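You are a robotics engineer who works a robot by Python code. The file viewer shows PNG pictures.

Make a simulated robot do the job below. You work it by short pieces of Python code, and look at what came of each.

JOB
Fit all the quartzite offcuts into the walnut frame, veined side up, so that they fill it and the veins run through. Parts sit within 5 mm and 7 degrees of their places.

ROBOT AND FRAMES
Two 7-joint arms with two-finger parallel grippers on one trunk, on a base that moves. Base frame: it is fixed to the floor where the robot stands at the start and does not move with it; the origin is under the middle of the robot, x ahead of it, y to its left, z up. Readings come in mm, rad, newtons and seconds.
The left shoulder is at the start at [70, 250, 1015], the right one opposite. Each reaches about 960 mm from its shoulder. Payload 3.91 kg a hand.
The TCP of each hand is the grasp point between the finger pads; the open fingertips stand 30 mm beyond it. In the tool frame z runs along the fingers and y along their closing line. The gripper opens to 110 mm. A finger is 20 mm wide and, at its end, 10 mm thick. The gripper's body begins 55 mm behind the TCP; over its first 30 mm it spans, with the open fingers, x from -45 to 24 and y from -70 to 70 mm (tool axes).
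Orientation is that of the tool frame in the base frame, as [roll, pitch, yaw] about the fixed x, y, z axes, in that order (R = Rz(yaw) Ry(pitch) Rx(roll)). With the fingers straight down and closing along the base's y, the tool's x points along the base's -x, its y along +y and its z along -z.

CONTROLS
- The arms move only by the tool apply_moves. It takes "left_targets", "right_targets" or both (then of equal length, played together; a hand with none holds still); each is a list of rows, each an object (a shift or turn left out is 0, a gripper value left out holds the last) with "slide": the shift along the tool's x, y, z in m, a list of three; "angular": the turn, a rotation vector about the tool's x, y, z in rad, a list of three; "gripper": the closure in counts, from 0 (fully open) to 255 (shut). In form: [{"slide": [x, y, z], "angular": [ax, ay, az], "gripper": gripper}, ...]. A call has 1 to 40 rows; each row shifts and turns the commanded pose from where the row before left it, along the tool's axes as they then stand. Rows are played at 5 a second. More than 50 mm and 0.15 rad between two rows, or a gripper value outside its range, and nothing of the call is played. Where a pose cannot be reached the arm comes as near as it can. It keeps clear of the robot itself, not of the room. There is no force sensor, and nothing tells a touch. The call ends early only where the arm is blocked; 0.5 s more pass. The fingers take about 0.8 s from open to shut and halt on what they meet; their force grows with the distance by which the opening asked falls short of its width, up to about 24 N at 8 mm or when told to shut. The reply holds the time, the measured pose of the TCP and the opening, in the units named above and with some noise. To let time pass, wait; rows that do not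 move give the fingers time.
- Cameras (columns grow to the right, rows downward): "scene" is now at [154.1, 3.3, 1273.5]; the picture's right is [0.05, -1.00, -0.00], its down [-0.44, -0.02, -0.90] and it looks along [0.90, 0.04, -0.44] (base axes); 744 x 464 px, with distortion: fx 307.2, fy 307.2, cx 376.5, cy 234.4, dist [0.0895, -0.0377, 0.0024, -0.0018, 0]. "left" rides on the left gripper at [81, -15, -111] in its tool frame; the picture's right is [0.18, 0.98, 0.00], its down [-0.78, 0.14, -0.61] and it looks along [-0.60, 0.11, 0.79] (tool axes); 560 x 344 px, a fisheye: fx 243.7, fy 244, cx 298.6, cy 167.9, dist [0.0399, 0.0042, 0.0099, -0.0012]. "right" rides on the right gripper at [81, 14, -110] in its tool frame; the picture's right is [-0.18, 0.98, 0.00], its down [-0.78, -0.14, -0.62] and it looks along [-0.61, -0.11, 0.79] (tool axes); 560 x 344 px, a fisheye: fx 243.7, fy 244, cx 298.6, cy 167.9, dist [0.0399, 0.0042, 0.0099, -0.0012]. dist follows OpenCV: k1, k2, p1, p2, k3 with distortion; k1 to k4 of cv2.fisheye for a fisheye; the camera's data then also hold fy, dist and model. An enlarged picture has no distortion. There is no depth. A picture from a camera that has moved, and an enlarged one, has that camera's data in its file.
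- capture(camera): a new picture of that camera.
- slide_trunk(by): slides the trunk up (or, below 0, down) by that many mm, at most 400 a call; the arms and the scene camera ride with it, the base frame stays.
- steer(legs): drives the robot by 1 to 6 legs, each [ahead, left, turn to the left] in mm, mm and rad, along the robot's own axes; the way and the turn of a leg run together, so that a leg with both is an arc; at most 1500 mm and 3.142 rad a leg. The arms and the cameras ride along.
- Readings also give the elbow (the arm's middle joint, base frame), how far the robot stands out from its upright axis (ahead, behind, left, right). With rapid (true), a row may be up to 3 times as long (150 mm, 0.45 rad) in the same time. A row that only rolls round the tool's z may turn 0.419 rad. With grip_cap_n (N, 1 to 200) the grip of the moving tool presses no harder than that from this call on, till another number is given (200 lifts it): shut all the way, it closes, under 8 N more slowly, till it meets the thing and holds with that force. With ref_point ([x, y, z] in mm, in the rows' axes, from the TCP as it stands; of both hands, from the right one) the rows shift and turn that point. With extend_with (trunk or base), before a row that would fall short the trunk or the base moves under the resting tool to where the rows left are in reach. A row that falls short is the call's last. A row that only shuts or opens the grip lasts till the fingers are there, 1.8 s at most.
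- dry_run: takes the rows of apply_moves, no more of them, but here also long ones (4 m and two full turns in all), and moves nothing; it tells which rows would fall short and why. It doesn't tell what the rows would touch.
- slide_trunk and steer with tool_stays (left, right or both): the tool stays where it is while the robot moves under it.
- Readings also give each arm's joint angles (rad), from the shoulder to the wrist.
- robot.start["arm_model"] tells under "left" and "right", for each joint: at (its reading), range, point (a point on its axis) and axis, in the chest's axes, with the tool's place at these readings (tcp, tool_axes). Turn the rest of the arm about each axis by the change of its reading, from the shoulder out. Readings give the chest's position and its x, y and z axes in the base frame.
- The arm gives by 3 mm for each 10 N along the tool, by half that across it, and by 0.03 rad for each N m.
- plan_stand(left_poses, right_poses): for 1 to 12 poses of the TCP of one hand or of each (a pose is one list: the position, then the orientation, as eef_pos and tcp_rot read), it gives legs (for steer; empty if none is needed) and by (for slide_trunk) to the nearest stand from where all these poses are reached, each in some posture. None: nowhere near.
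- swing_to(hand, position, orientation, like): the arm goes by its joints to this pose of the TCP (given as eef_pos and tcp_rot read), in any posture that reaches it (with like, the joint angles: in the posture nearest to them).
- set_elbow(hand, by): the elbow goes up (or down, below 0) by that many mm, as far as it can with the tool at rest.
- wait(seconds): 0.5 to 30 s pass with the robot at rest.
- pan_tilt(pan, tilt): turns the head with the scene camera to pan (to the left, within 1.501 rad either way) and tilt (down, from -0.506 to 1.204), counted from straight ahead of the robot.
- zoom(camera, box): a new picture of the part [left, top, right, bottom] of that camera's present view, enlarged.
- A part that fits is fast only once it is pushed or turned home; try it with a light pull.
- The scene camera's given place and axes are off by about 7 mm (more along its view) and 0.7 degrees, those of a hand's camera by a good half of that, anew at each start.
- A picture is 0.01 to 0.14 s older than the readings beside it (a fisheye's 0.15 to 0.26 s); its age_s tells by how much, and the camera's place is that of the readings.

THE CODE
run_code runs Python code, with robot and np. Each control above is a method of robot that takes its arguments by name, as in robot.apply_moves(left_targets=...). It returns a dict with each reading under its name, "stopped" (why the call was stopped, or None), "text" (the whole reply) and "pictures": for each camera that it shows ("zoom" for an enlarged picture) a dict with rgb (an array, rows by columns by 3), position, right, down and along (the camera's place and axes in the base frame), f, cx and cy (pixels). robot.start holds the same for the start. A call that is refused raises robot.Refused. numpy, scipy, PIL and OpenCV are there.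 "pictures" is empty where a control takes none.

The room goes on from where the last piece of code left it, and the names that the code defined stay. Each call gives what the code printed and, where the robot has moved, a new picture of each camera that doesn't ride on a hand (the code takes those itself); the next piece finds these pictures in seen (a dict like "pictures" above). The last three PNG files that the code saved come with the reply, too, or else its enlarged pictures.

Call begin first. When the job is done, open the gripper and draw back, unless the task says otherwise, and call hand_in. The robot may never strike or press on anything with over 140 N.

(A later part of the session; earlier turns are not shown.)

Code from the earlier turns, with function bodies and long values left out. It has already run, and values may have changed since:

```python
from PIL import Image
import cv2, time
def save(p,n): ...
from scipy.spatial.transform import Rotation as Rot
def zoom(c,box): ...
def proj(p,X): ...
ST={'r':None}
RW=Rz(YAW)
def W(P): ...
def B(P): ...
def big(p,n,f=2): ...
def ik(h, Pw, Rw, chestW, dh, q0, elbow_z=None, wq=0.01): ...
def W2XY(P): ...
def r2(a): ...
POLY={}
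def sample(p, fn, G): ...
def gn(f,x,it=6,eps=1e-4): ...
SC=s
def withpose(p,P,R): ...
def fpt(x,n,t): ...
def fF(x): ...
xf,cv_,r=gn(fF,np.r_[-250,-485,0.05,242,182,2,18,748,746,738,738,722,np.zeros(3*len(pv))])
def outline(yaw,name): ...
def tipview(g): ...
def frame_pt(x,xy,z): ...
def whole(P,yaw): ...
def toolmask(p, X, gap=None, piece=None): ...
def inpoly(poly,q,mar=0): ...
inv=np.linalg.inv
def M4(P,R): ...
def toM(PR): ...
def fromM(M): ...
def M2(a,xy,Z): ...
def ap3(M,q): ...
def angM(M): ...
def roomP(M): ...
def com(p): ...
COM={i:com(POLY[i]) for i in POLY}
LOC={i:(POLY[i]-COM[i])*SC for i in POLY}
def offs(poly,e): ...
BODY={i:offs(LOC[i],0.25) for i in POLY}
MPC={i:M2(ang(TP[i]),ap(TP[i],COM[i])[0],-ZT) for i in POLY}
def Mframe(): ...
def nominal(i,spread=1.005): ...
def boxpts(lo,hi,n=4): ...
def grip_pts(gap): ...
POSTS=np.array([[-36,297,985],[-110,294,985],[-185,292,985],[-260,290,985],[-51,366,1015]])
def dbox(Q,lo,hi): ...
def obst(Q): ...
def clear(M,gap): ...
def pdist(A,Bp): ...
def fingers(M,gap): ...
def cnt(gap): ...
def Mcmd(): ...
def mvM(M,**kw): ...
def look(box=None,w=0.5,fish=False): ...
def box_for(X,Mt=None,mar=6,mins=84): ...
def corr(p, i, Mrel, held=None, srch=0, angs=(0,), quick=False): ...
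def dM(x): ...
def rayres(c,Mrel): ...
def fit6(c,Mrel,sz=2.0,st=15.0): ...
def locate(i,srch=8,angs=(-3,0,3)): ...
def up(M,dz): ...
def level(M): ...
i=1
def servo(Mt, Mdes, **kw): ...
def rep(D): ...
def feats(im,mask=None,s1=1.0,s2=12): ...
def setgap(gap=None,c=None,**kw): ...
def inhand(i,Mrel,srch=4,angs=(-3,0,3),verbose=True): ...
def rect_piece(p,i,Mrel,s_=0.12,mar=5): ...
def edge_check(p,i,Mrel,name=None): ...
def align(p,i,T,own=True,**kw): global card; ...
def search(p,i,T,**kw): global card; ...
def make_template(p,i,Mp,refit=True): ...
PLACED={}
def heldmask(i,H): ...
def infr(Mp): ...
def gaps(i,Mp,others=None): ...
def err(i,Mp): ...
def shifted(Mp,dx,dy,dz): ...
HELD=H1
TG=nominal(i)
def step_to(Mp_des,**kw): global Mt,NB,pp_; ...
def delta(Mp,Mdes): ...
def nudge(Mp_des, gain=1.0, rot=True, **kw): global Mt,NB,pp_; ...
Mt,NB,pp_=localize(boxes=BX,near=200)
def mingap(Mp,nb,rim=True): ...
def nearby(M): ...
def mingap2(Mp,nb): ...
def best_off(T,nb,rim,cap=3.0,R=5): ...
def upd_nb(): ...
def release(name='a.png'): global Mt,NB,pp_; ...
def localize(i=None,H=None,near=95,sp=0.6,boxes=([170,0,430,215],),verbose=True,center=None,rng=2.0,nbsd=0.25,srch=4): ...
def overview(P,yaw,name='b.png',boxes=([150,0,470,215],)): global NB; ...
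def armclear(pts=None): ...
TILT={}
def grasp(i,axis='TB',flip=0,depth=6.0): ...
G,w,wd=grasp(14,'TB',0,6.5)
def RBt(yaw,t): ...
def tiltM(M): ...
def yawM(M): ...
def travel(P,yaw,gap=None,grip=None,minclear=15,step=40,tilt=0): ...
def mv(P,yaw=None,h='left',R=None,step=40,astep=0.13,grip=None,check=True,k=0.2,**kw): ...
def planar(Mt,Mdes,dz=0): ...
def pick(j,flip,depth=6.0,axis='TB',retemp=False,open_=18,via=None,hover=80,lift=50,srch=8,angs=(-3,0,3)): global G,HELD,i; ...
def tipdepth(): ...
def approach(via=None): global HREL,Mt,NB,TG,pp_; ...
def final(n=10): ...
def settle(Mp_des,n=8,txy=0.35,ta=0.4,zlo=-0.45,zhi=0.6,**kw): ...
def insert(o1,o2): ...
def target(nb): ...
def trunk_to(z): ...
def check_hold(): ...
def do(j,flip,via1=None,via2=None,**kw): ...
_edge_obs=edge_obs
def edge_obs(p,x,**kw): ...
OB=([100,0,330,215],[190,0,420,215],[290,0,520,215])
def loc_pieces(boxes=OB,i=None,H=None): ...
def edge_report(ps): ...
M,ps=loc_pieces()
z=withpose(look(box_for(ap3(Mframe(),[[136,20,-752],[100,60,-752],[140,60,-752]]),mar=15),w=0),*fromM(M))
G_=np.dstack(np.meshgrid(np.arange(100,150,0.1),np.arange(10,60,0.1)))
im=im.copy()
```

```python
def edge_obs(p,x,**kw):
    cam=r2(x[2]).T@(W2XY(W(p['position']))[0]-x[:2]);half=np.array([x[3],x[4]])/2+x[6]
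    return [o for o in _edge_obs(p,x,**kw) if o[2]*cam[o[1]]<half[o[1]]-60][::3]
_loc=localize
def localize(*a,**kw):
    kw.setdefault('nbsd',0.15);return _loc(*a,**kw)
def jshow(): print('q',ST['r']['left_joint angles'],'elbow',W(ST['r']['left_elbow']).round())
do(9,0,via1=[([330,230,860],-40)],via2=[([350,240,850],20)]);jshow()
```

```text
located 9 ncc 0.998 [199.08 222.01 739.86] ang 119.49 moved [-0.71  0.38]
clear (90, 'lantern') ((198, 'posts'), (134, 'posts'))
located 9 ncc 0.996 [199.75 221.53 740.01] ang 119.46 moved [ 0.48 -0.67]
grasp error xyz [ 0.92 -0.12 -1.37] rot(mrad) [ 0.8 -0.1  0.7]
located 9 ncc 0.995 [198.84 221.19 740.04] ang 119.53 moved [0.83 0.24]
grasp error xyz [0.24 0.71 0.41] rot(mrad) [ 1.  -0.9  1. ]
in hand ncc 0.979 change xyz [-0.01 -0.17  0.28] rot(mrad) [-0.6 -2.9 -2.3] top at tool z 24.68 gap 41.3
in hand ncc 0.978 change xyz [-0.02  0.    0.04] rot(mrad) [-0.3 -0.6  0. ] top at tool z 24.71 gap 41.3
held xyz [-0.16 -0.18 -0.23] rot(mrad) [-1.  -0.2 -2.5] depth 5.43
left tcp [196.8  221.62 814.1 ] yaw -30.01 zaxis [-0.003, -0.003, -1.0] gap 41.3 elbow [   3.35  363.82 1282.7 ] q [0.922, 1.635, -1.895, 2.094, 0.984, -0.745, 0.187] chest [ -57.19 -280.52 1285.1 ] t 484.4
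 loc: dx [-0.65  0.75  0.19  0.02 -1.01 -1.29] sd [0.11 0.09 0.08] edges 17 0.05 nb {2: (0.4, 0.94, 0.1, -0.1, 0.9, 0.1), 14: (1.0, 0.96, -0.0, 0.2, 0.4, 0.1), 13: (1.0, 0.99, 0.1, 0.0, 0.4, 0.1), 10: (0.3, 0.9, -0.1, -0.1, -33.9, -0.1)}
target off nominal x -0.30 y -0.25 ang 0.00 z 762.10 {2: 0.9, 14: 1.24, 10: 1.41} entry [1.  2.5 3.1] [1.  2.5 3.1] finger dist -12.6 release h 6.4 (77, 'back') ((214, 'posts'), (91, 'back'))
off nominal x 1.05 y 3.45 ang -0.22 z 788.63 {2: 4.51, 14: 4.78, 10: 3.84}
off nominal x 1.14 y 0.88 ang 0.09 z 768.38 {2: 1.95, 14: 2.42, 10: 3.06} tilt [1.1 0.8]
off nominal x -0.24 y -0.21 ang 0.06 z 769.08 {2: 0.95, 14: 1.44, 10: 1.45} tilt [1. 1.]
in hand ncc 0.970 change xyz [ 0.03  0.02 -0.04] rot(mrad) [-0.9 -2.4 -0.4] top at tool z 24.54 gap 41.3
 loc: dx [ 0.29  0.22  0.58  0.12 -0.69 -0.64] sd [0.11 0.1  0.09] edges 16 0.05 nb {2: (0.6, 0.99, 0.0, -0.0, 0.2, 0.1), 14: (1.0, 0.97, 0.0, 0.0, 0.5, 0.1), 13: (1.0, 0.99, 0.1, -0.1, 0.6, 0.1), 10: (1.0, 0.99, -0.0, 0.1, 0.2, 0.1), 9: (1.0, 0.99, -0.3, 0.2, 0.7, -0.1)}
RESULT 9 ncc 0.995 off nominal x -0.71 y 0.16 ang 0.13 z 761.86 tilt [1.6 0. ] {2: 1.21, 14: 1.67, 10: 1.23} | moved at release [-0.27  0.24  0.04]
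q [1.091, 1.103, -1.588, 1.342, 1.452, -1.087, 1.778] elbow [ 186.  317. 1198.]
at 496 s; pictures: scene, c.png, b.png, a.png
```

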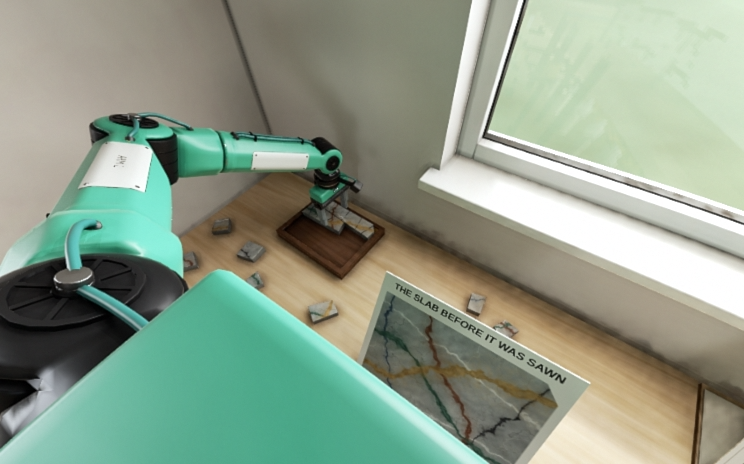

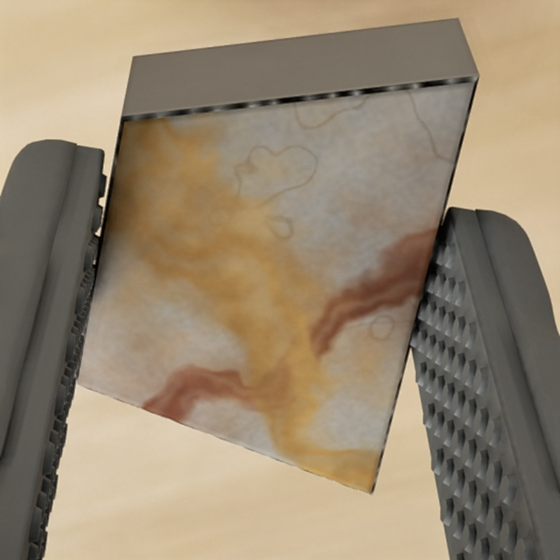

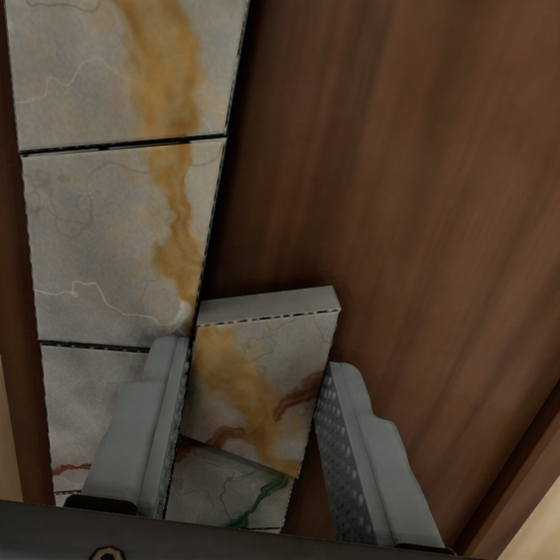

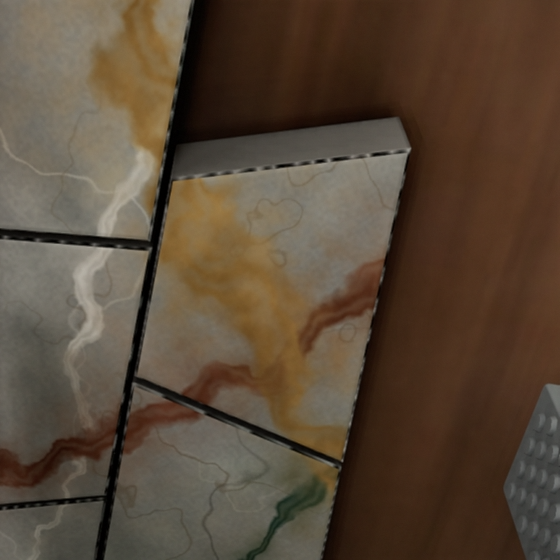

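```python
mvM(up(Mcmd(),25))
travel([330,330,860],110,grip=cnt(56));jshow()
travel([190,380,850],156);jshow();print(armclear(),clear(Mcmd(),56))
p=look();im=cv2.resize(p['rgb'],None,fx=2,fy=2,interpolation=cv2.INTER_CUBIC)
for P_ in POSTS:
    uv=proj(p,B(np.c_[np.tile(P_[:2],(12,1)),np.linspace(740,P_[2],12)]));cv2.polylines(im,[(uv*2).astype(np.int32)],False,(255,0,0),1)
Image.fromarray(im).save('a.png')
```

```text
q [0.935, 1.55, -1.581, 1.705, 1.449, -0.93, 2.115] elbow [  33.  367. 1274.]
q [0.911, 1.785, -1.799, 1.787, 1.517, -0.691, 2.733] elbow [ -45.  364. 1329.]
((217, 'left'), (137, 'posts')) (165, 'lantern')
at 501 s; pictures: scene, a.png
```

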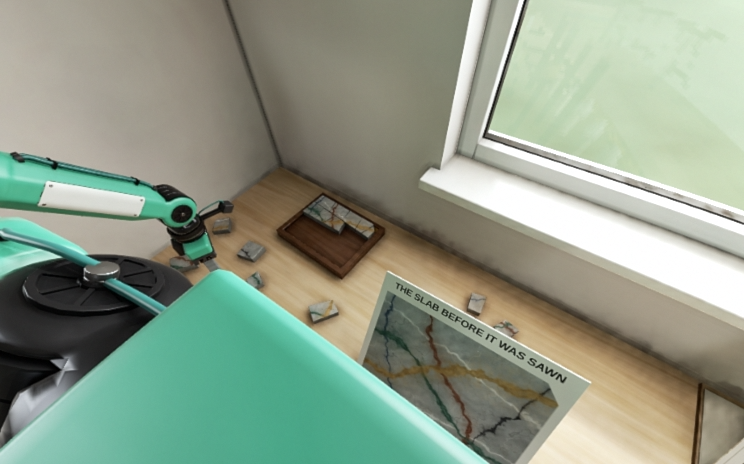

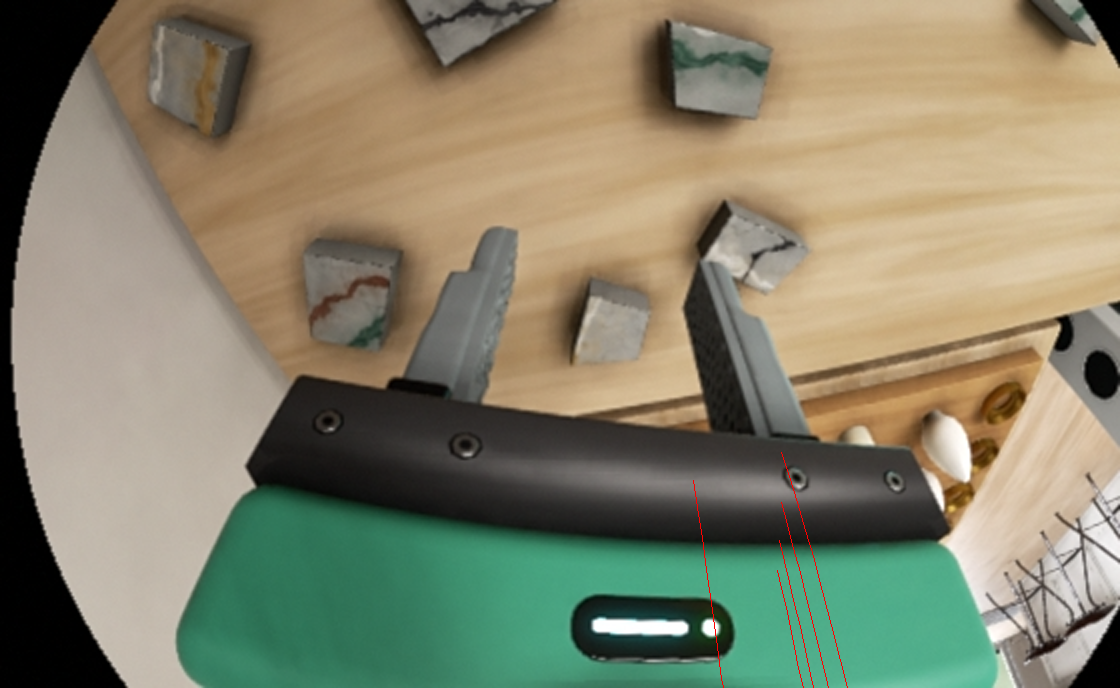

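```python
do(7,0,via2=[([250,380,850],130),([400,260,850],87)]);jshow()
```

```text
located 7 ncc 0.990 [101.71 398.6  740.26] ang -66.14 moved [-1.25  0.26]
clear (56, 'lantern') ((218, 'left'), (66, 'posts'))
located 7 ncc 0.971 [102.57 397.49 739.88] ang -66.12 moved [ 1.12 -0.86]
grasp error xyz [ 0.36 -0.03 -1.64] rot(mrad) [ 0.1 -3.1  0.8]
located 7 ncc 0.969 [101.99 397.74 740.05] ang -66.11 moved [ 0.86 -0.28]
grasp error xyz [ 0.53 -0.13 -0.7 ] rot(mrad) [-0.6 -2.5  0.6]
in hand ncc 0.798 change xyz [ 0.2  -0.16 -0.22] rot(mrad) [7.1 2.6 2.5] top at tool z 25.28 gap 36.5
in hand ncc 0.762 change xyz [-4.33  0.01  2.66] rot(mrad) [-22.2  10.2   3.2] top at tool z 27.96 gap 36.0
held xyz [-4.76 -0.16  3.42] rot(mrad) [-1.5  4.4  9.5] depth 1.87
left tcp [105.88 394.73 815.3 ] yaw 155.47 zaxis [-0.004, -0.002, -1.0] gap 36.0 elbow [ -59.69  360.5  1338.9 ] q [0.833, 1.829, -1.95, 1.772, 1.555, -0.466, 2.625] chest [ -57.64 -281.06 1287.4 ] t 509.7
 loc: dx [ 0.35  1.05 -0.6  -0.52 -0.29  0.09] sd [0.15 0.11 0.09] edges 15 0.06 nb {14: (0.5, 0.83, 0.1, -0.1, -0.9, 0.1), 13: (1.0, 0.99, -0.1, 0.2, -0.1, 0.0)}
target off nominal x -0.11 y -0.29 ang -0.00 z 762.10 {14: 1.12, 13: 1.58, 9: 1.4} entry [2.5 2.5 3.1] [2.5 2.5 3.1] finger dist -13.5 release h 2.9 (74, 'sill') ((221, 'posts'), (90, 'back'))
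off nominal x 2.49 y 2.19 ang 0.11 z 790.45 {14: 3.48, 13: 3.93, 9: 3.16}
off nominal x 2.18 y 1.66 ang 0.09 z 784.74 {14: 2.96, 13: 3.43, 9: 3.01} tilt [-1.6  1.7]
off nominal x 2.27 y 0.91 ang 0.10 z 766.21 {14: 2.21, 13: 2.79, 9: 3.32} tilt [-1.2  1.2]
off nominal x -0.42 y -0.48 ang 0.11 z 765.75 {14: 0.98, 13: 1.58, 9: 1.12} tilt [-1.5  1.2]
in hand ncc 0.739 change xyz [ 0.53 -0.04 -0.76] rot(mrad) [-13.   14.3  -5. ] top at tool z 27.45 gap 36.0
 loc: dx [ 0.09  0.22  0.12 -0.21 -0.34  0.73] sd [0.13 0.1  0.09] edges 13 0.06 nb {2: (0.3, 0.98, -0.0, -0.0, 0.1, -0.0), 14: (0.6, 0.96, -0.0, 0.0, -0.0, -0.0), 13: (1.0, 1.0, -0.0, 0.1, -0.2, 0.0), 9: (1.0, 0.91, -0.1, -0.2, 0.6, 0.1), 7: (1.0, 0.97, 0.6, 0.1, -2.7, 0.2)}
RESULT 7 ncc 0.977 off nominal x 0.13 y -0.34 ang -0.15 z 761.91 tilt [-0.8 -2.4] {14: 0.98, 13: 1.48, 9: 1.73} | moved at release [ 0.58  0.08 -0.16]
q [1.103, 1.077, -1.607, 1.449, 1.384, -1.101, 1.943] elbow [ 194.  310. 1196.]
at 524 s; pictures: scene, c.png, b.png, a.png
```

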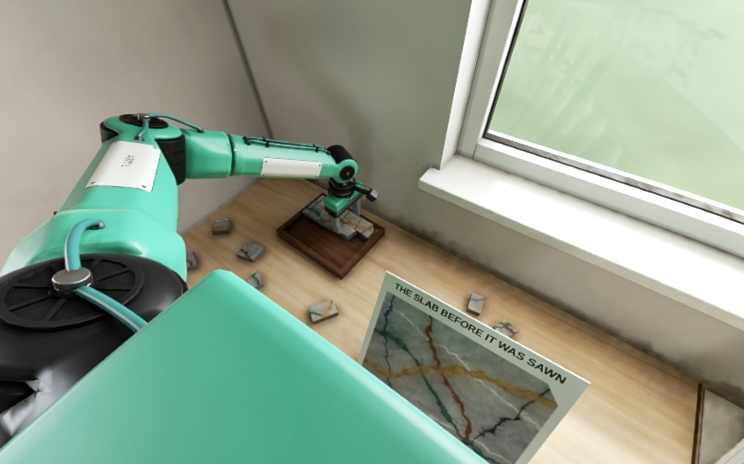

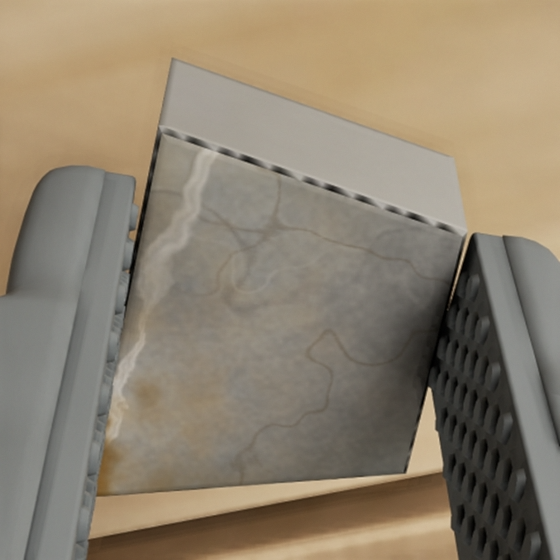

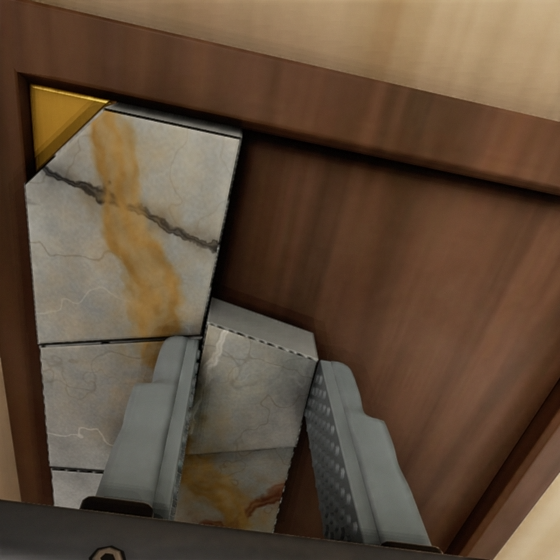

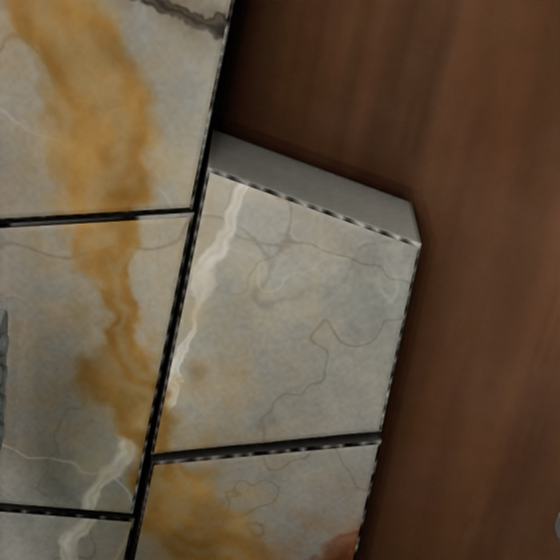

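```python
def do(j,flip,via1=None,via2=None,**kw):
    p=pick(j,flip,depth=kw.pop('depth',6.5),via=via1,**kw);save(p,'c.png')
    assert tipdepth()>4 and np.linalg.norm((G@HELD)[:2,3])<2.5,'slipped'
    o1,o2=approach(via=via2)
    ok=insert(o1,o2);save(pp_,'b.png')
    if ok and check_hold(): release()
    else: print('NOT RELEASED')
    jshow()
mvM(up(Mcmd(),25))
p=pick(8,1,depth=6.5,via=[([300,280,860],60)]);save(p,'c.png')
assert tipdepth()>4
o1,o2=approach(via=[([300,270,850],10),([420,180,850],-80)]);save(pp_,'b.png')
```

```text
located 8 ncc 0.998 [134.42 311.8  739.72] ang -141.54 moved [0.35 0.28]
clear (73, 'lantern') ((215, 'left'), (91, 'posts'))
located 8 ncc 0.986 [134.84 313.21 739.69] ang -141.71 moved [-1.4  -0.42]
grasp error xyz [ 0.12 -0.53 -0.72] rot(mrad) [-0.4  2.6  4. ]
located 8 ncc 0.986 [134.05 312.28 739.98] ang -141.65 moved [-0.48  0.37]
grasp error xyz [-0.34  0.03 -0.47] rot(mrad) [1.4 3.2 3.7]
in hand ncc 0.969 change xyz [0.16 0.2  0.08] rot(mrad) [-0.1  5.6 -4.7] top at tool z 24.06 gap 31.7
in hand ncc 0.957 change xyz [ 0.16 -0.04  0.21] rot(mrad) [-0.   5.  -0.5] top at tool z 24.28 gap 31.7
held xyz [-0.09  0.19  0.48] rot(mrad) [ 1.2  4.4 -5.7] depth 6.08
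left tcp [137.69 314.04 814.2 ] yaw 51.01 zaxis [-0.004, -0.004, -1.0] gap 31.7 elbow [ -46.83  361.34 1325.  ] q [0.935, 1.772, -2.009, 1.941, 1.178, -0.55, 1.246] chest [ -57.58 -279.93 1293.3 ] t 535.5
 loc: dx [-1.13  0.28  0.44 -0.85 -1.   -0.51] sd [0.1  0.1  0.08] edges 18 0.10 nb {14: (1.0, 0.94, -0.0, 0.0, -0.1, 0.1), 13: (0.8, 0.98, -0.0, -0.2, -1.0, -0.0), 7: (1.0, 0.91, 0.1, -0.2, -1.4, -0.0)}
target off nominal x 0.23 y -0.26 ang -0.00 z 762.10 {'R': 1.69, 14: 8.42, 13: 1.32, 7: 0.88} entry [2.  2.  3.2] [0.  5.  1.7] finger dist -13.2 release h 7.1 (82, 'back') ((238, 'posts'), (94, 'back'))
off nominal x 1.62 y 0.91 ang 0.01 z 788.57 {'R': 0.3, 14: 10.0, 13: 2.41, 7: 2.45}
at 543 s; pictures: scene, c.png, b.png
```

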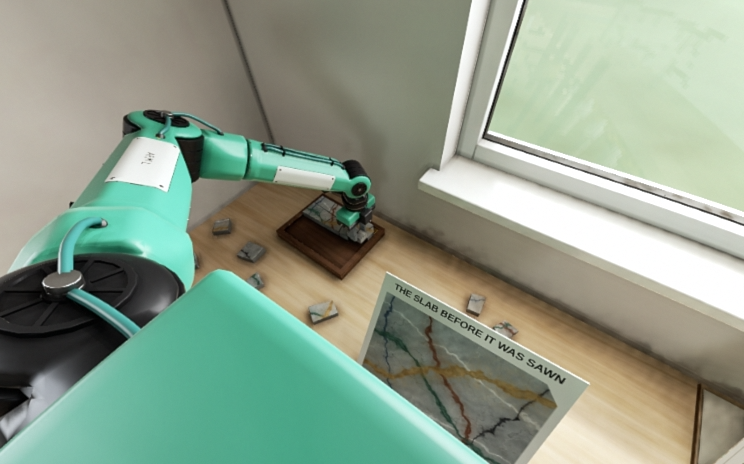

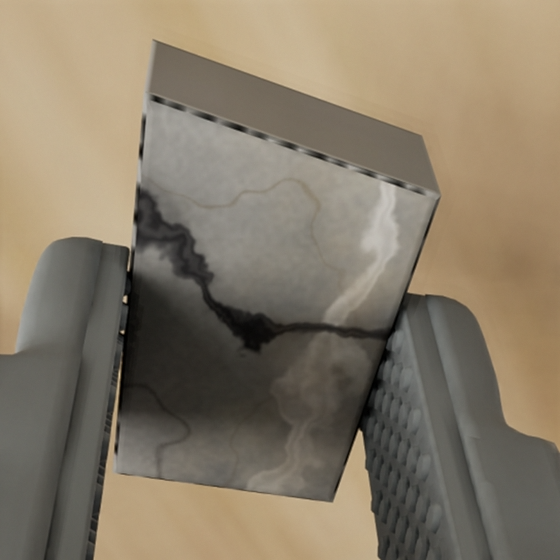

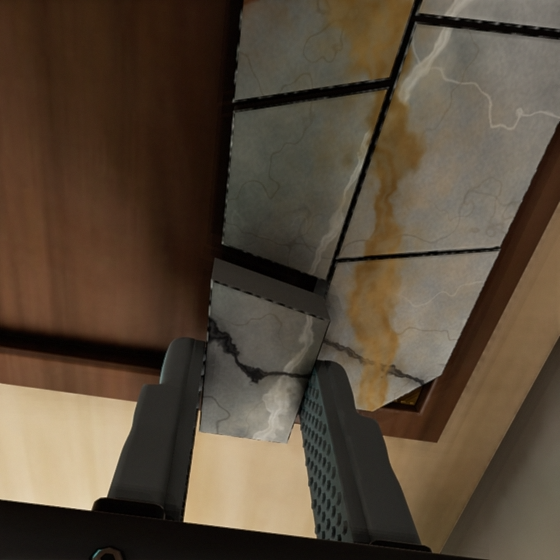

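```python
TG=shifted(TG,0.2,0,0)
ok=insert(o1,(0.2,2.0,1.5));save(pp_,'b.png')
if ok and check_hold(): release()
mvM(up(Mcmd(),25))
M,p=overview([470,255,860],0,boxes=OB);big(look(w=0),'c.png')
for j in (15,16):
    for fl in (0,1):
        for tl in (0,5):
            TILT[j]=tl;G_,w,wd=grasp(j,'TB',fl,6.5);Mg=MPC[j]@G_
            P,R=fromM(Mg);q,e,pts=ik('left',W(P),RW.T@R,W(ST['r']['chest position']),0,np.array(ST['r']['left_joint angles']),elbow_z=1180)
            print(j,fl,tl,round(yawM(Mg)),[clear(up(Mg,dz),w+18) for dz in (0,45,70)],q,round(e,1),pts[3].round(),armclear(pts))
    TILT[j]=0
```

```text
off nominal x 3.24 y 1.37 ang 0.01 z 776.08 {'R': -1.31, 13: 2.85, 7: 4.07} tilt [-0.2 -3.7]
off nominal x 1.85 y 2.51 ang 0.01 z 775.77 {'R': 0.07, 13: 4.04, 7: 2.93} tilt [ 0.6 -3.8]
off nominal x 0.37 y 1.33 ang -0.00 z 774.99 {'R': 1.55, 14: 8.82, 13: 2.93, 7: 1.27} tilt [-0.1 -4.3]
off nominal x 0.36 y 1.35 ang -0.00 z 775.02 {'R': 1.56, 14: 8.81, 13: 2.95, 7: 1.26} tilt [-0.1 -4.2]
off nominal x 0.68 y 1.33 ang 0.02 z 771.64 {'R': 1.24, 14: 9.14, 13: 2.91, 7: 1.57} tilt [ 0.7 -4.4]
off nominal x -0.10 y -0.93 ang -0.00 z 769.24 {'R': 2.02, 14: 8.06, 13: 0.75, 7: 0.44} tilt [ 1.  -3.3]
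in hand ncc 0.980 change xyz [ 0.19 -0.    0.4 ] rot(mrad) [ 2.9  4.6 -0.4] top at tool z 24.38 gap 31.7
 loc: dx [ 0.18 -0.06  0.2  -0.15 -0.19 -1.94] sd [0.1  0.1  0.08] edges 22 0.10 nb {14: (1.0, 0.96, -0.0, -0.2, -0.3, -0.0), 13: (1.0, 0.96, -0.0, 0.1, -0.1, 0.3), 7: (1.0, 0.96, -0.1, -0.1, -0.5, 0.0), 8: (1.0, 1.0, -0.1, 0.0, 0.3, 0.1)}
RESULT 8 ncc 0.998 off nominal x -0.14 y -1.04 ang 0.05 z 762.16 tilt [4.1 1.1] {'R': 2.09, 14: 8.02, 13: 0.64, 7: 0.43} | moved at release [-0.07  0.    0.01]
 loc: dx [ 0.16 -0.2   0.2  -0.23 -0.62 -0.72] sd [0.45 0.17 0.07] edges 11 0.04 nb {1: (0.8, 0.97, -0.3, -0.3, 0.3, 0.0), 2: (0.9, 0.99, -0.2, -0.3, 0.4, 0.1), 14: (1.0, 0.95, -0.1, -0.1, 0.5, 0.0), 13: (0.2, 0.96, -0.2, -0.3, 0.6, -0.0), 12: (0.4, 0.98, -0.3, -0.1, 0.6, 0.0), 10: (1.0, 0.99, -0.4, -0.3, 0.2, 0.0), 9: (1.0, 0.99, -0.2, -0.1, -0.4, 0.1), 7: (1.0, 0.97, -0.3, -0.1, -0.9, 0.0), 8: (0.4, 0.98, -0.1, -0.1, 1.5, 0.0)}
1 off nominal x 0.16 y -0.56 ang -0.15 z 762.10 {'L': 2.05, 'F': 0.96, 2: 0.78, 12: 0.99, 10: 1.45}
2 off nominal x 0.23 y -0.72 ang 0.29 z 762.10 {'F': 0.68, 1: 0.78, 14: 1.28, 10: 1.36, 9: 1.23}
14 off nominal x 0.79 y -0.89 ang 0.32 z 762.10 {'F': 0.49, 2: 1.28, 13: 0.78, 9: 1.69, 7: 0.83, 8: 8.14}
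10 off nominal x -1.53 y -0.31 ang -0.25 z 762.10 {1: 1.45, 2: 1.36, 12: 0.02, 9: 1.29}
9 off nominal x -0.83 y -0.25 ang 0.11 z 762.10 {2: 1.23, 14: 1.69, 10: 1.29, 7: 1.79}
7 off nominal x -0.01 y -0.82 ang -0.21 z 762.10 {14: 0.83, 13: 1.12, 9: 1.79, 8: 0.7}
15 0 0 -173 [(21, 'back'), (0, 'sill'), (0, 'sill')] [ 1.3   0.22 -2.13  1.3   1.45 -0.92 -1.82] 0.0 [ 387.   40. 1180.] ((142, 'card'), (32, 'sill'))
15 0 5 -173 [(6, 'back'), (0, 'sill'), (0, 'sill')] [ 1.3   0.2  -2.13  1.23  1.6  -0.94 -1.95] 0.0 [ 389.   33. 1180.] ((139, 'card'), (12, 'sill'))
15 1 0 7 [(26, 'sill'), (26, 'sill'), (30, 'sill')] [ 1.3   0.22 -2.13  1.3   1.45 -0.92  1.32] 0.0 [ 387.   40. 1180.] ((142, 'card'), (32, 'sill'))
15 1 5 7 [(45, 'sill'), (45, 'sill'), (35, 'card')] [ 1.3   0.23 -2.14  1.37  1.29 -0.91  1.45] 0.0 [ 386.   45. 1180.] ((144, 'card'), (44, 'card'))
16 0 0 154 [(26, 'sill'), (0, 'sill'), (0, 'sill')] [ 1.36 -0.09 -2.56  0.91  2.59 -0.7   2.99] 120.0 [ 395.  -78. 1197.] ((140, 'card'), (-26, 'sill'))
16 0 5 154 [(23, 'back'), (0, 'sill'), (0, 'sill')] [ 1.01 -0.39 -2.56  0.04  2.41 -1.26  2.99] 103.1 [ 312. -192. 1087.] ((29, 'card'), (-34, 'sill'))
16 1 0 -26 [(41, 'card'), (32, 'card'), (20, 'card')] [ 1.31  0.03 -2.18  1.23  1.5  -0.92  0.85] 0.0 [ 394.  -36. 1180.] ((123, 'card'), (45, 'card'))
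16 1 5 -26 [(29, 'card'), (26, 'card'), (13, 'card')] [ 1.31  0.06 -2.17  1.3   1.36 -0.87  0.97] 0.0 [ 394.  -23. 1180.] ((125, 'card'), (35, 'card'))
at 557 s; pictures: scene, a.png, b.png, c.png
```

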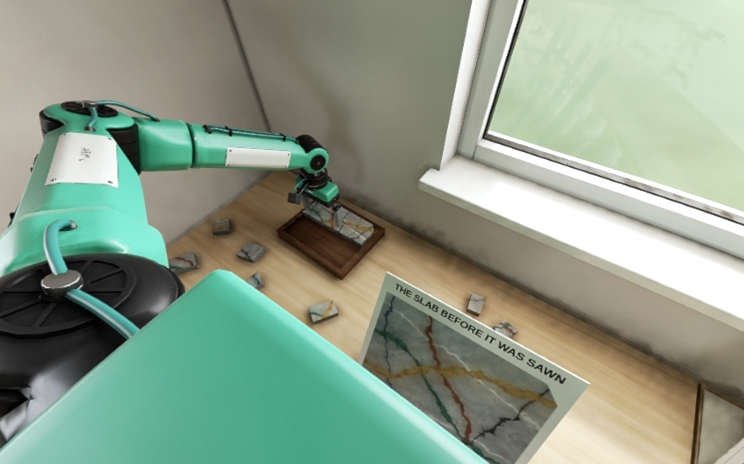

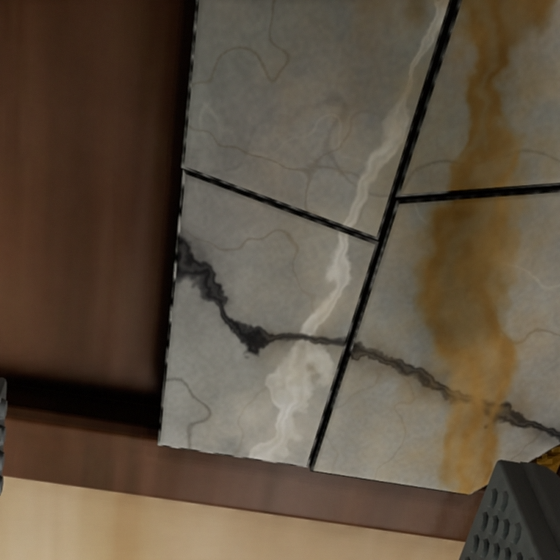

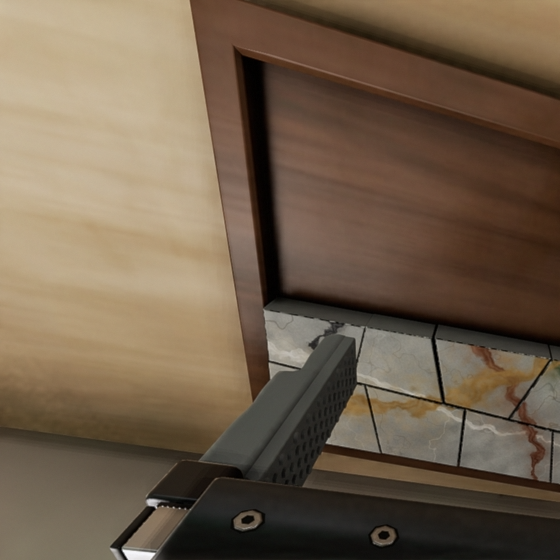

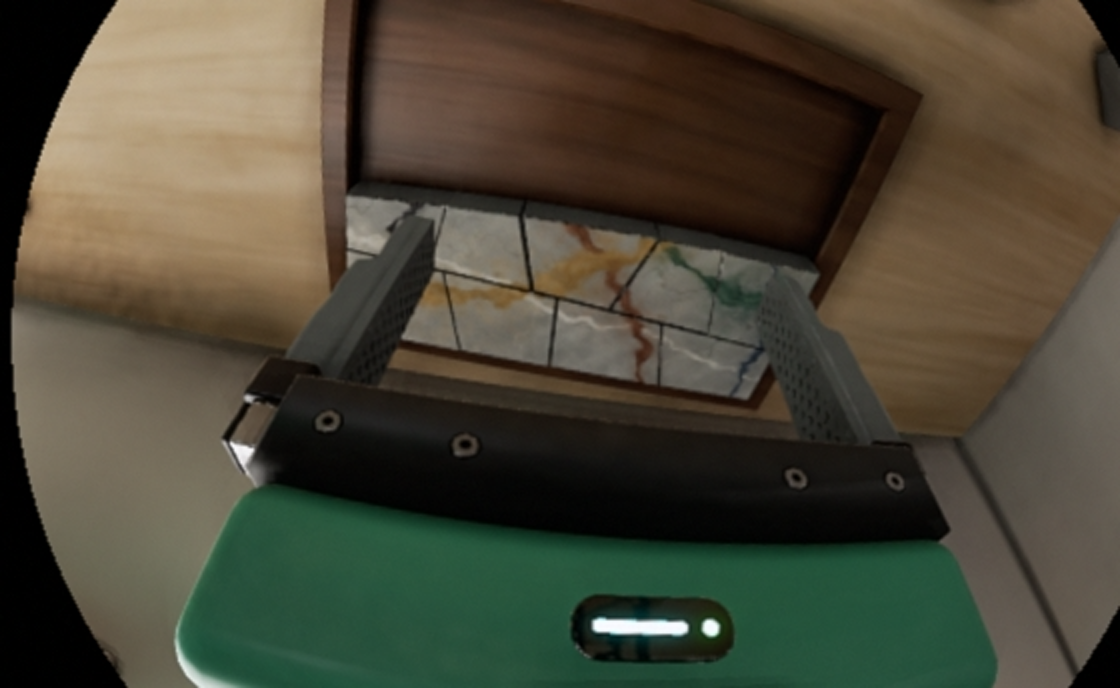

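```python
TILT[15]=3
G_,w,wd=grasp(15,'TB',1,6.5);Mg=MPC[15]@G_;y=yawM(Mg)
travel([505,80,830],y,tilt=3,grip=cnt(w+18))
for v in (0,-80,-150):
    travel([505,v,815],y,tilt=3,step=25,minclear=22);print(armclear(),clear(Mcmd(),w+18));jshow()
robot.pan_tilt(pan=0.3,tilt=0.9)
p=pick(15,1,depth=6.5,retemp=True,hover=45,lift=48);save(p,'c.png')
save(zoom('scene',[260,110,520,310]),'b.png')
```

```text
((259, 'card'), (52, 'sill')) (42, 'sill')
q [1.133, 0.82, -1.714, 1.62, 1.168, -1.11, 1.038] elbow [ 270.  248. 1170.]
((220, 'card'), (48, 'card')) (42, 'sill')
q [1.141, 0.679, -1.71, 1.625, 1.136, -1.175, 1.18] elbow [ 304.  206. 1148.]
((179, 'card'), (43, 'card')) (42, 'sill')
q [1.138, 0.536, -1.702, 1.581, 1.119, -1.223, 1.274] elbow [ 330.  158. 1136.]
located 15 ncc 0.973 [ 516.17 -225.05  740.77] ang -97.75 moved [-0.29 -0.14]
template 0.974 [[-0.6, 0.1], [0.1, -0.0], [-0.0, -0.3], [-0.4, -0.4]]
clear (37, 'sill') ((123, 'card'), (39, 'card'))
located 15 ncc 0.931 [ 515.96 -225.81  738.92] ang -97.66 moved [0.76 0.21]
grasp error xyz [-0.53 -0.15  0.77] rot(mrad) [ 0.6 -1.1 -0.3]
located 15 ncc 0.924 [ 515.68 -226.18  739.97] ang -97.75 moved [1.13 0.49]
grasp error xyz [-0.09  0.91 -0.68] rot(mrad) [ 0.  -1.2  0.4]
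in hand ncc 0.888 change xyz [0.62 0.07 0.33] rot(mrad) [-5.4  2.8 -1.2] top at tool z 24.80 gap 36.0
in hand ncc 0.902 change xyz [0.1  0.03 0.2 ] rot(mrad) [-1.   1.7  1. ] top at tool z 25.01 gap 36.0
held xyz [0.51 0.13 1.02] rot(mrad) [-1.   0.1 -1.4] depth 6.00
left tcp [ 510.71 -227.37  812.3 ] yaw 6.83 zaxis [0.052, 0.008, -0.999] gap 36.0 elbow [ 355.12   94.73 1120.3 ] q [1.127, 0.367, -1.689, 1.48, 1.11, -1.258, 1.337] chest [ -54.63 -283.2  1286.  ] t 573.3
at 573 s; pictures: scene, c.png, b.png
```

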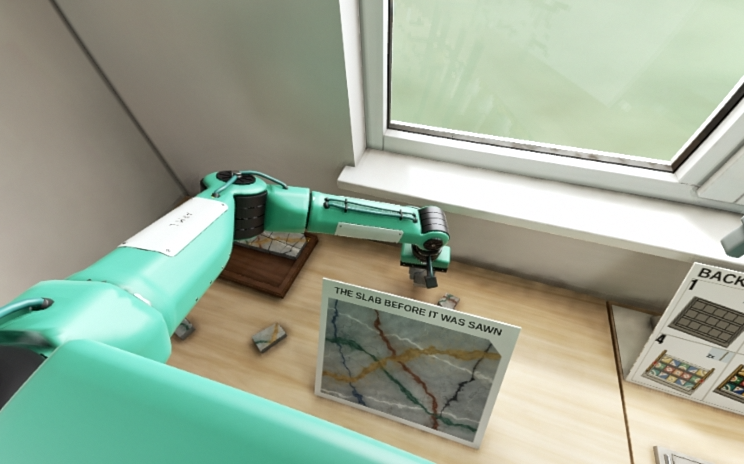

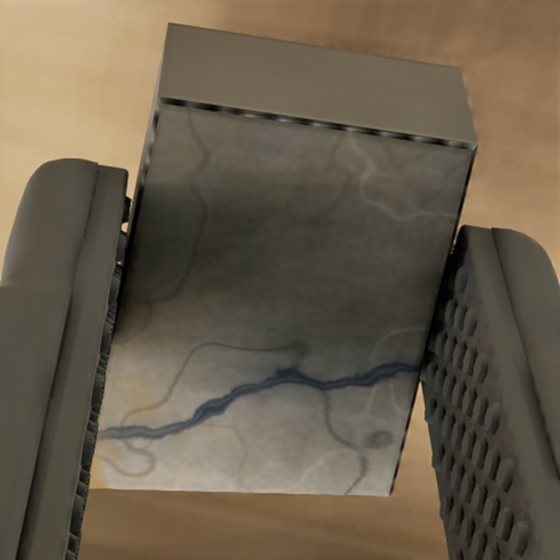

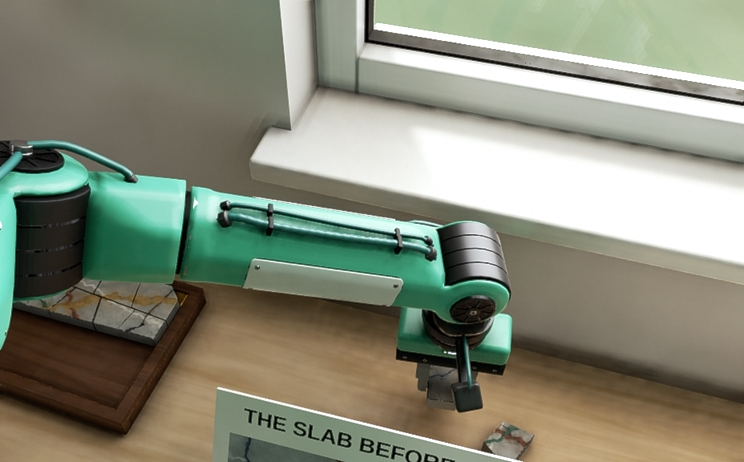

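```python
POLY[15][[0,3],0]=0.65;LOC[15]=(POLY[15]-COM[15])*SC;BODY[15]=offs(LOC[15],0.3)
y=yawM(Mcmd())
for v in (-150,-70,20): travel([505,v,818],y,tilt=3,step=25,minclear=22)
robot.pan_tilt(pan=0.6,tilt=0.9)
o1,o2=approach(via=[([490,120,845],0),([460,280,850],-85)])
ok=insert(o1,o2);save(pp_,'b.png')
if ok and check_hold(): release()
jshow()
```

```text
loc: dx [-0.81  0.04 -0.19 -0.01 -0.17 -0.43] sd [0.15 0.11 0.09] edges 13 0.07 nb {1: (1.0, 0.96, 0.0, 0.2, -0.0, 0.1), 12: (0.7, 0.97, -0.1, -0.1, -0.1, 0.0)}
target off nominal x -0.67 y -0.11 ang -0.00 z 762.10 {'L': 1.17, 12: 1.46, 10: 5.69} entry [1.  1.5 3. ] [2.  1.5 3. ] finger dist -13.5 release h 7.0 (114, 'back') ((205, 'posts'), (125, 'back'))
off nominal x -0.07 y 2.05 ang 0.10 z 789.45 {'L': 1.74, 12: 3.63, 10: 5.52}
off nominal x 1.29 y 0.05 ang 0.10 z 769.68 {'L': 3.11, 12: 1.7, 10: 3.78} tilt [-2.9  0.8]
off nominal x -1.55 y -0.36 ang 0.11 z 770.01 {'L': 0.26, 12: 1.17, 10: 6.48} tilt [-3.2 -0.6]
in hand ncc 0.937 change xyz [-0.04  0.02 -0.05] rot(mrad) [ 0.9  5.7 -3.3] top at tool z 24.76 gap 36.0
 loc: dx [-0.36  1.33 -0.79 -0.61 -0.41 -0.87] sd [0.16 0.12 0.11] edges 9 0.11 nb {1: (0.7, 0.99, -0.2, -0.2, -0.1, -0.0), 12: (0.9, 0.96, -0.2, 0.2, 0.6, 0.3), 10: (0.8, 0.93, 0.1, 0.4, 1.6, 0.2), 15: (1.0, 0.97, 1.3, -0.6, 4.1, -0.2)}
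RESULT 15 ncc 0.976 off nominal x -0.04 y -1.14 ang 0.46 z 762.20 tilt [3.  0.8] {'L': 1.51, 12: 0.28, 10: 4.98} | moved at release [ 1.31 -0.64  0.24]
q [1.134, 1.218, -1.689, 1.197, 1.684, -1.028, -1.698] elbow [ 152.  335. 1219.]
at 592 s; pictures: scene, b.png, a.png
```

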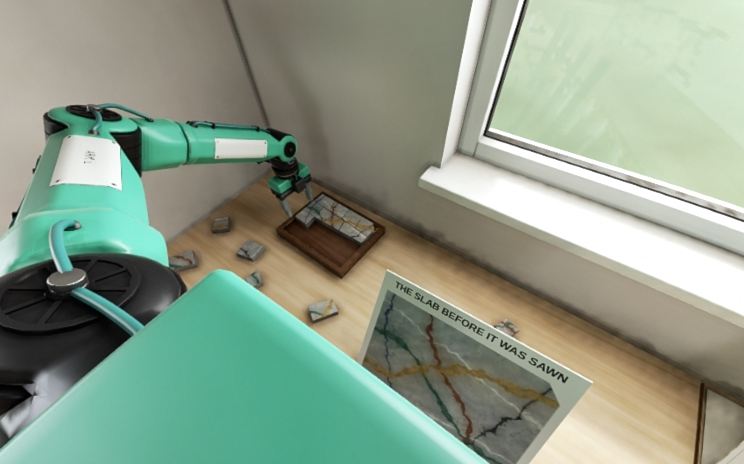

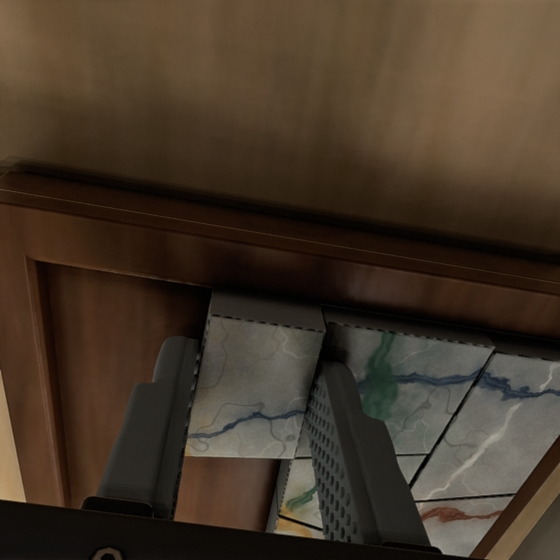

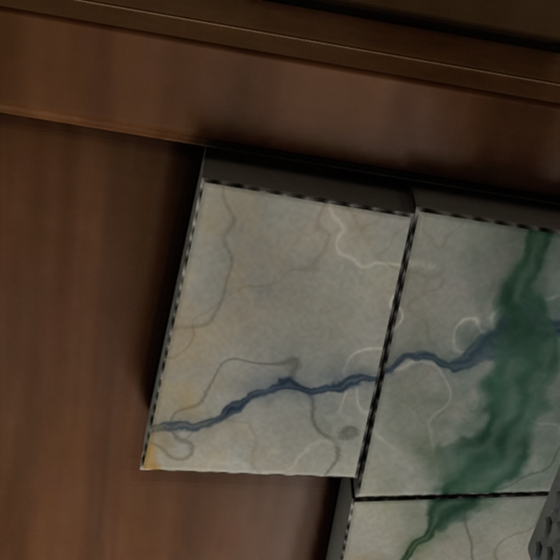

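```python
mvM(up(Mcmd(),25))
do(11,0,via1=[([340,170,860],-37)],via2=[([380,220,850],30)])
```

```text
located 11 ncc 0.996 [267.97 100.83 739.6 ] ang 126.43 moved [0.65 0.2 ]
clear (86, 'card') ((174, 'posts'), (110, 'card'))
located 11 ncc 0.993 [268.48 100.88 740.45] ang 126.42 moved [-0.05 -0.51]
grasp error xyz [-0.17 -0.83 -0.74] rot(mrad) [ 0.1 -1.6  6.7]
located 11 ncc 0.993 [267.58 101.02 739.92] ang 126.40 moved [-0.18  0.39]
grasp error xyz [-0.5   0.04  0.46] rot(mrad) [ 1.6 -0.6 -2.1]
in hand ncc 0.985 change xyz [-0.83 -0.25  0.17] rot(mrad) [-3.6 -1.2  1. ] top at tool z 23.21 gap 43.4
in hand ncc 0.983 change xyz [-0.01 -0.02 -0.01] rot(mrad) [-0.3  0.8 -0.2] top at tool z 23.20 gap 43.4
held xyz [-0.29 -0.26 -0.35] rot(mrad) [-2.1  0.5  0.9] depth 6.85
left tcp [271.46  96.63 812.6 ] yaw -37.4 zaxis [-0.004, -0.003, -1.0] gap 43.4 elbow [ 106.8   351.36 1218.6 ] q [0.995, 1.326, -1.852, 2.147, 0.911, -0.99, 0.393] chest [ -55.4 -281.6 1285.6] t 605.3
 loc: dx [-0.    0.52  0.24 -0.63 -0.27 -1.11] sd [0.13 0.11 0.08] edges 15 0.05 nb {2: (1.0, 0.97, -0.1, 0.2, 0.1, 0.3), 10: (0.5, 0.96, 0.1, -0.1, 0.1, 0.0), 9: (1.0, 0.99, -0.0, 0.4, -0.1, 0.2)}
target off nominal x -0.22 y 0.22 ang -0.01 z 762.10 {12: 1.33, 10: 0.86, 9: 1.05, 15: 0.88} entry [2.5 2.5 3.1] [2.5 2.5 3.1] finger dist -13.7 release h 7.9 (120, 'back') ((196, 'posts'), (132, 'back'))
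off nominal x 2.78 y 2.38 ang 0.00 z 789.87 {12: 3.61, 10: 3.12, 9: 3.32, 15: 3.6}
off nominal x 2.36 y 3.47 ang 0.00 z 784.34 {12: 4.67, 10: 4.19, 9: 4.52, 15: 3.05} tilt [ 3.  -2.7]
off nominal x 0.88 y 1.50 ang 0.02 z 771.25 {12: 2.64, 10: 2.16, 9: 2.49, 15: 1.82} tilt [ 3.7 -3.6]
off nominal x -0.38 y 0.42 ang 0.01 z 770.33 {12: 1.51, 10: 1.04, 9: 1.33, 15: 0.7} tilt [ 3.7 -3.5]
in hand ncc 0.965 change xyz [-0.07  0.01  0.2 ] rot(mrad) [ 1.9 -2.5  0.7] top at tool z 23.35 gap 43.4
 loc: dx [ 0.51  0.61  0.25 -1.12 -0.46 -0.57] sd [0.1  0.1  0.08] edges 16 0.07 nb {2: (1.0, 0.97, 0.0, -0.1, 0.3, 0.1), 12: (0.6, 0.98, -0.0, 0.1, 0.0, 0.0), 10: (0.7, 0.99, -0.0, 0.1, -1.1, 0.0), 9: (1.0, 0.99, -0.1, 0.1, 0.1, 0.1), 7: (1.0, 0.97, 0.0, 0.3, 0.2, 0.1), 15: (1.0, 0.97, 0.0, 0.2, 0.6, 0.2), 11: (1.0, 0.99, -0.1, -0.3, 0.4, 0.1)}
RESULT 11 ncc 0.995 off nominal x -0.52 y 0.15 ang 0.03 z 761.90 tilt [0.7 1. ] {12: 1.17, 10: 0.62, 9: 0.93, 15: 0.67} | moved at release [-0.05 -0.32  0.02]
q [1.079, 1.225, -1.621, 1.401, 1.487, -1.03, 1.705] elbow [ 145.  336. 1216.]
at 619 s; pictures: scene, c.png, b.png, a.png
```

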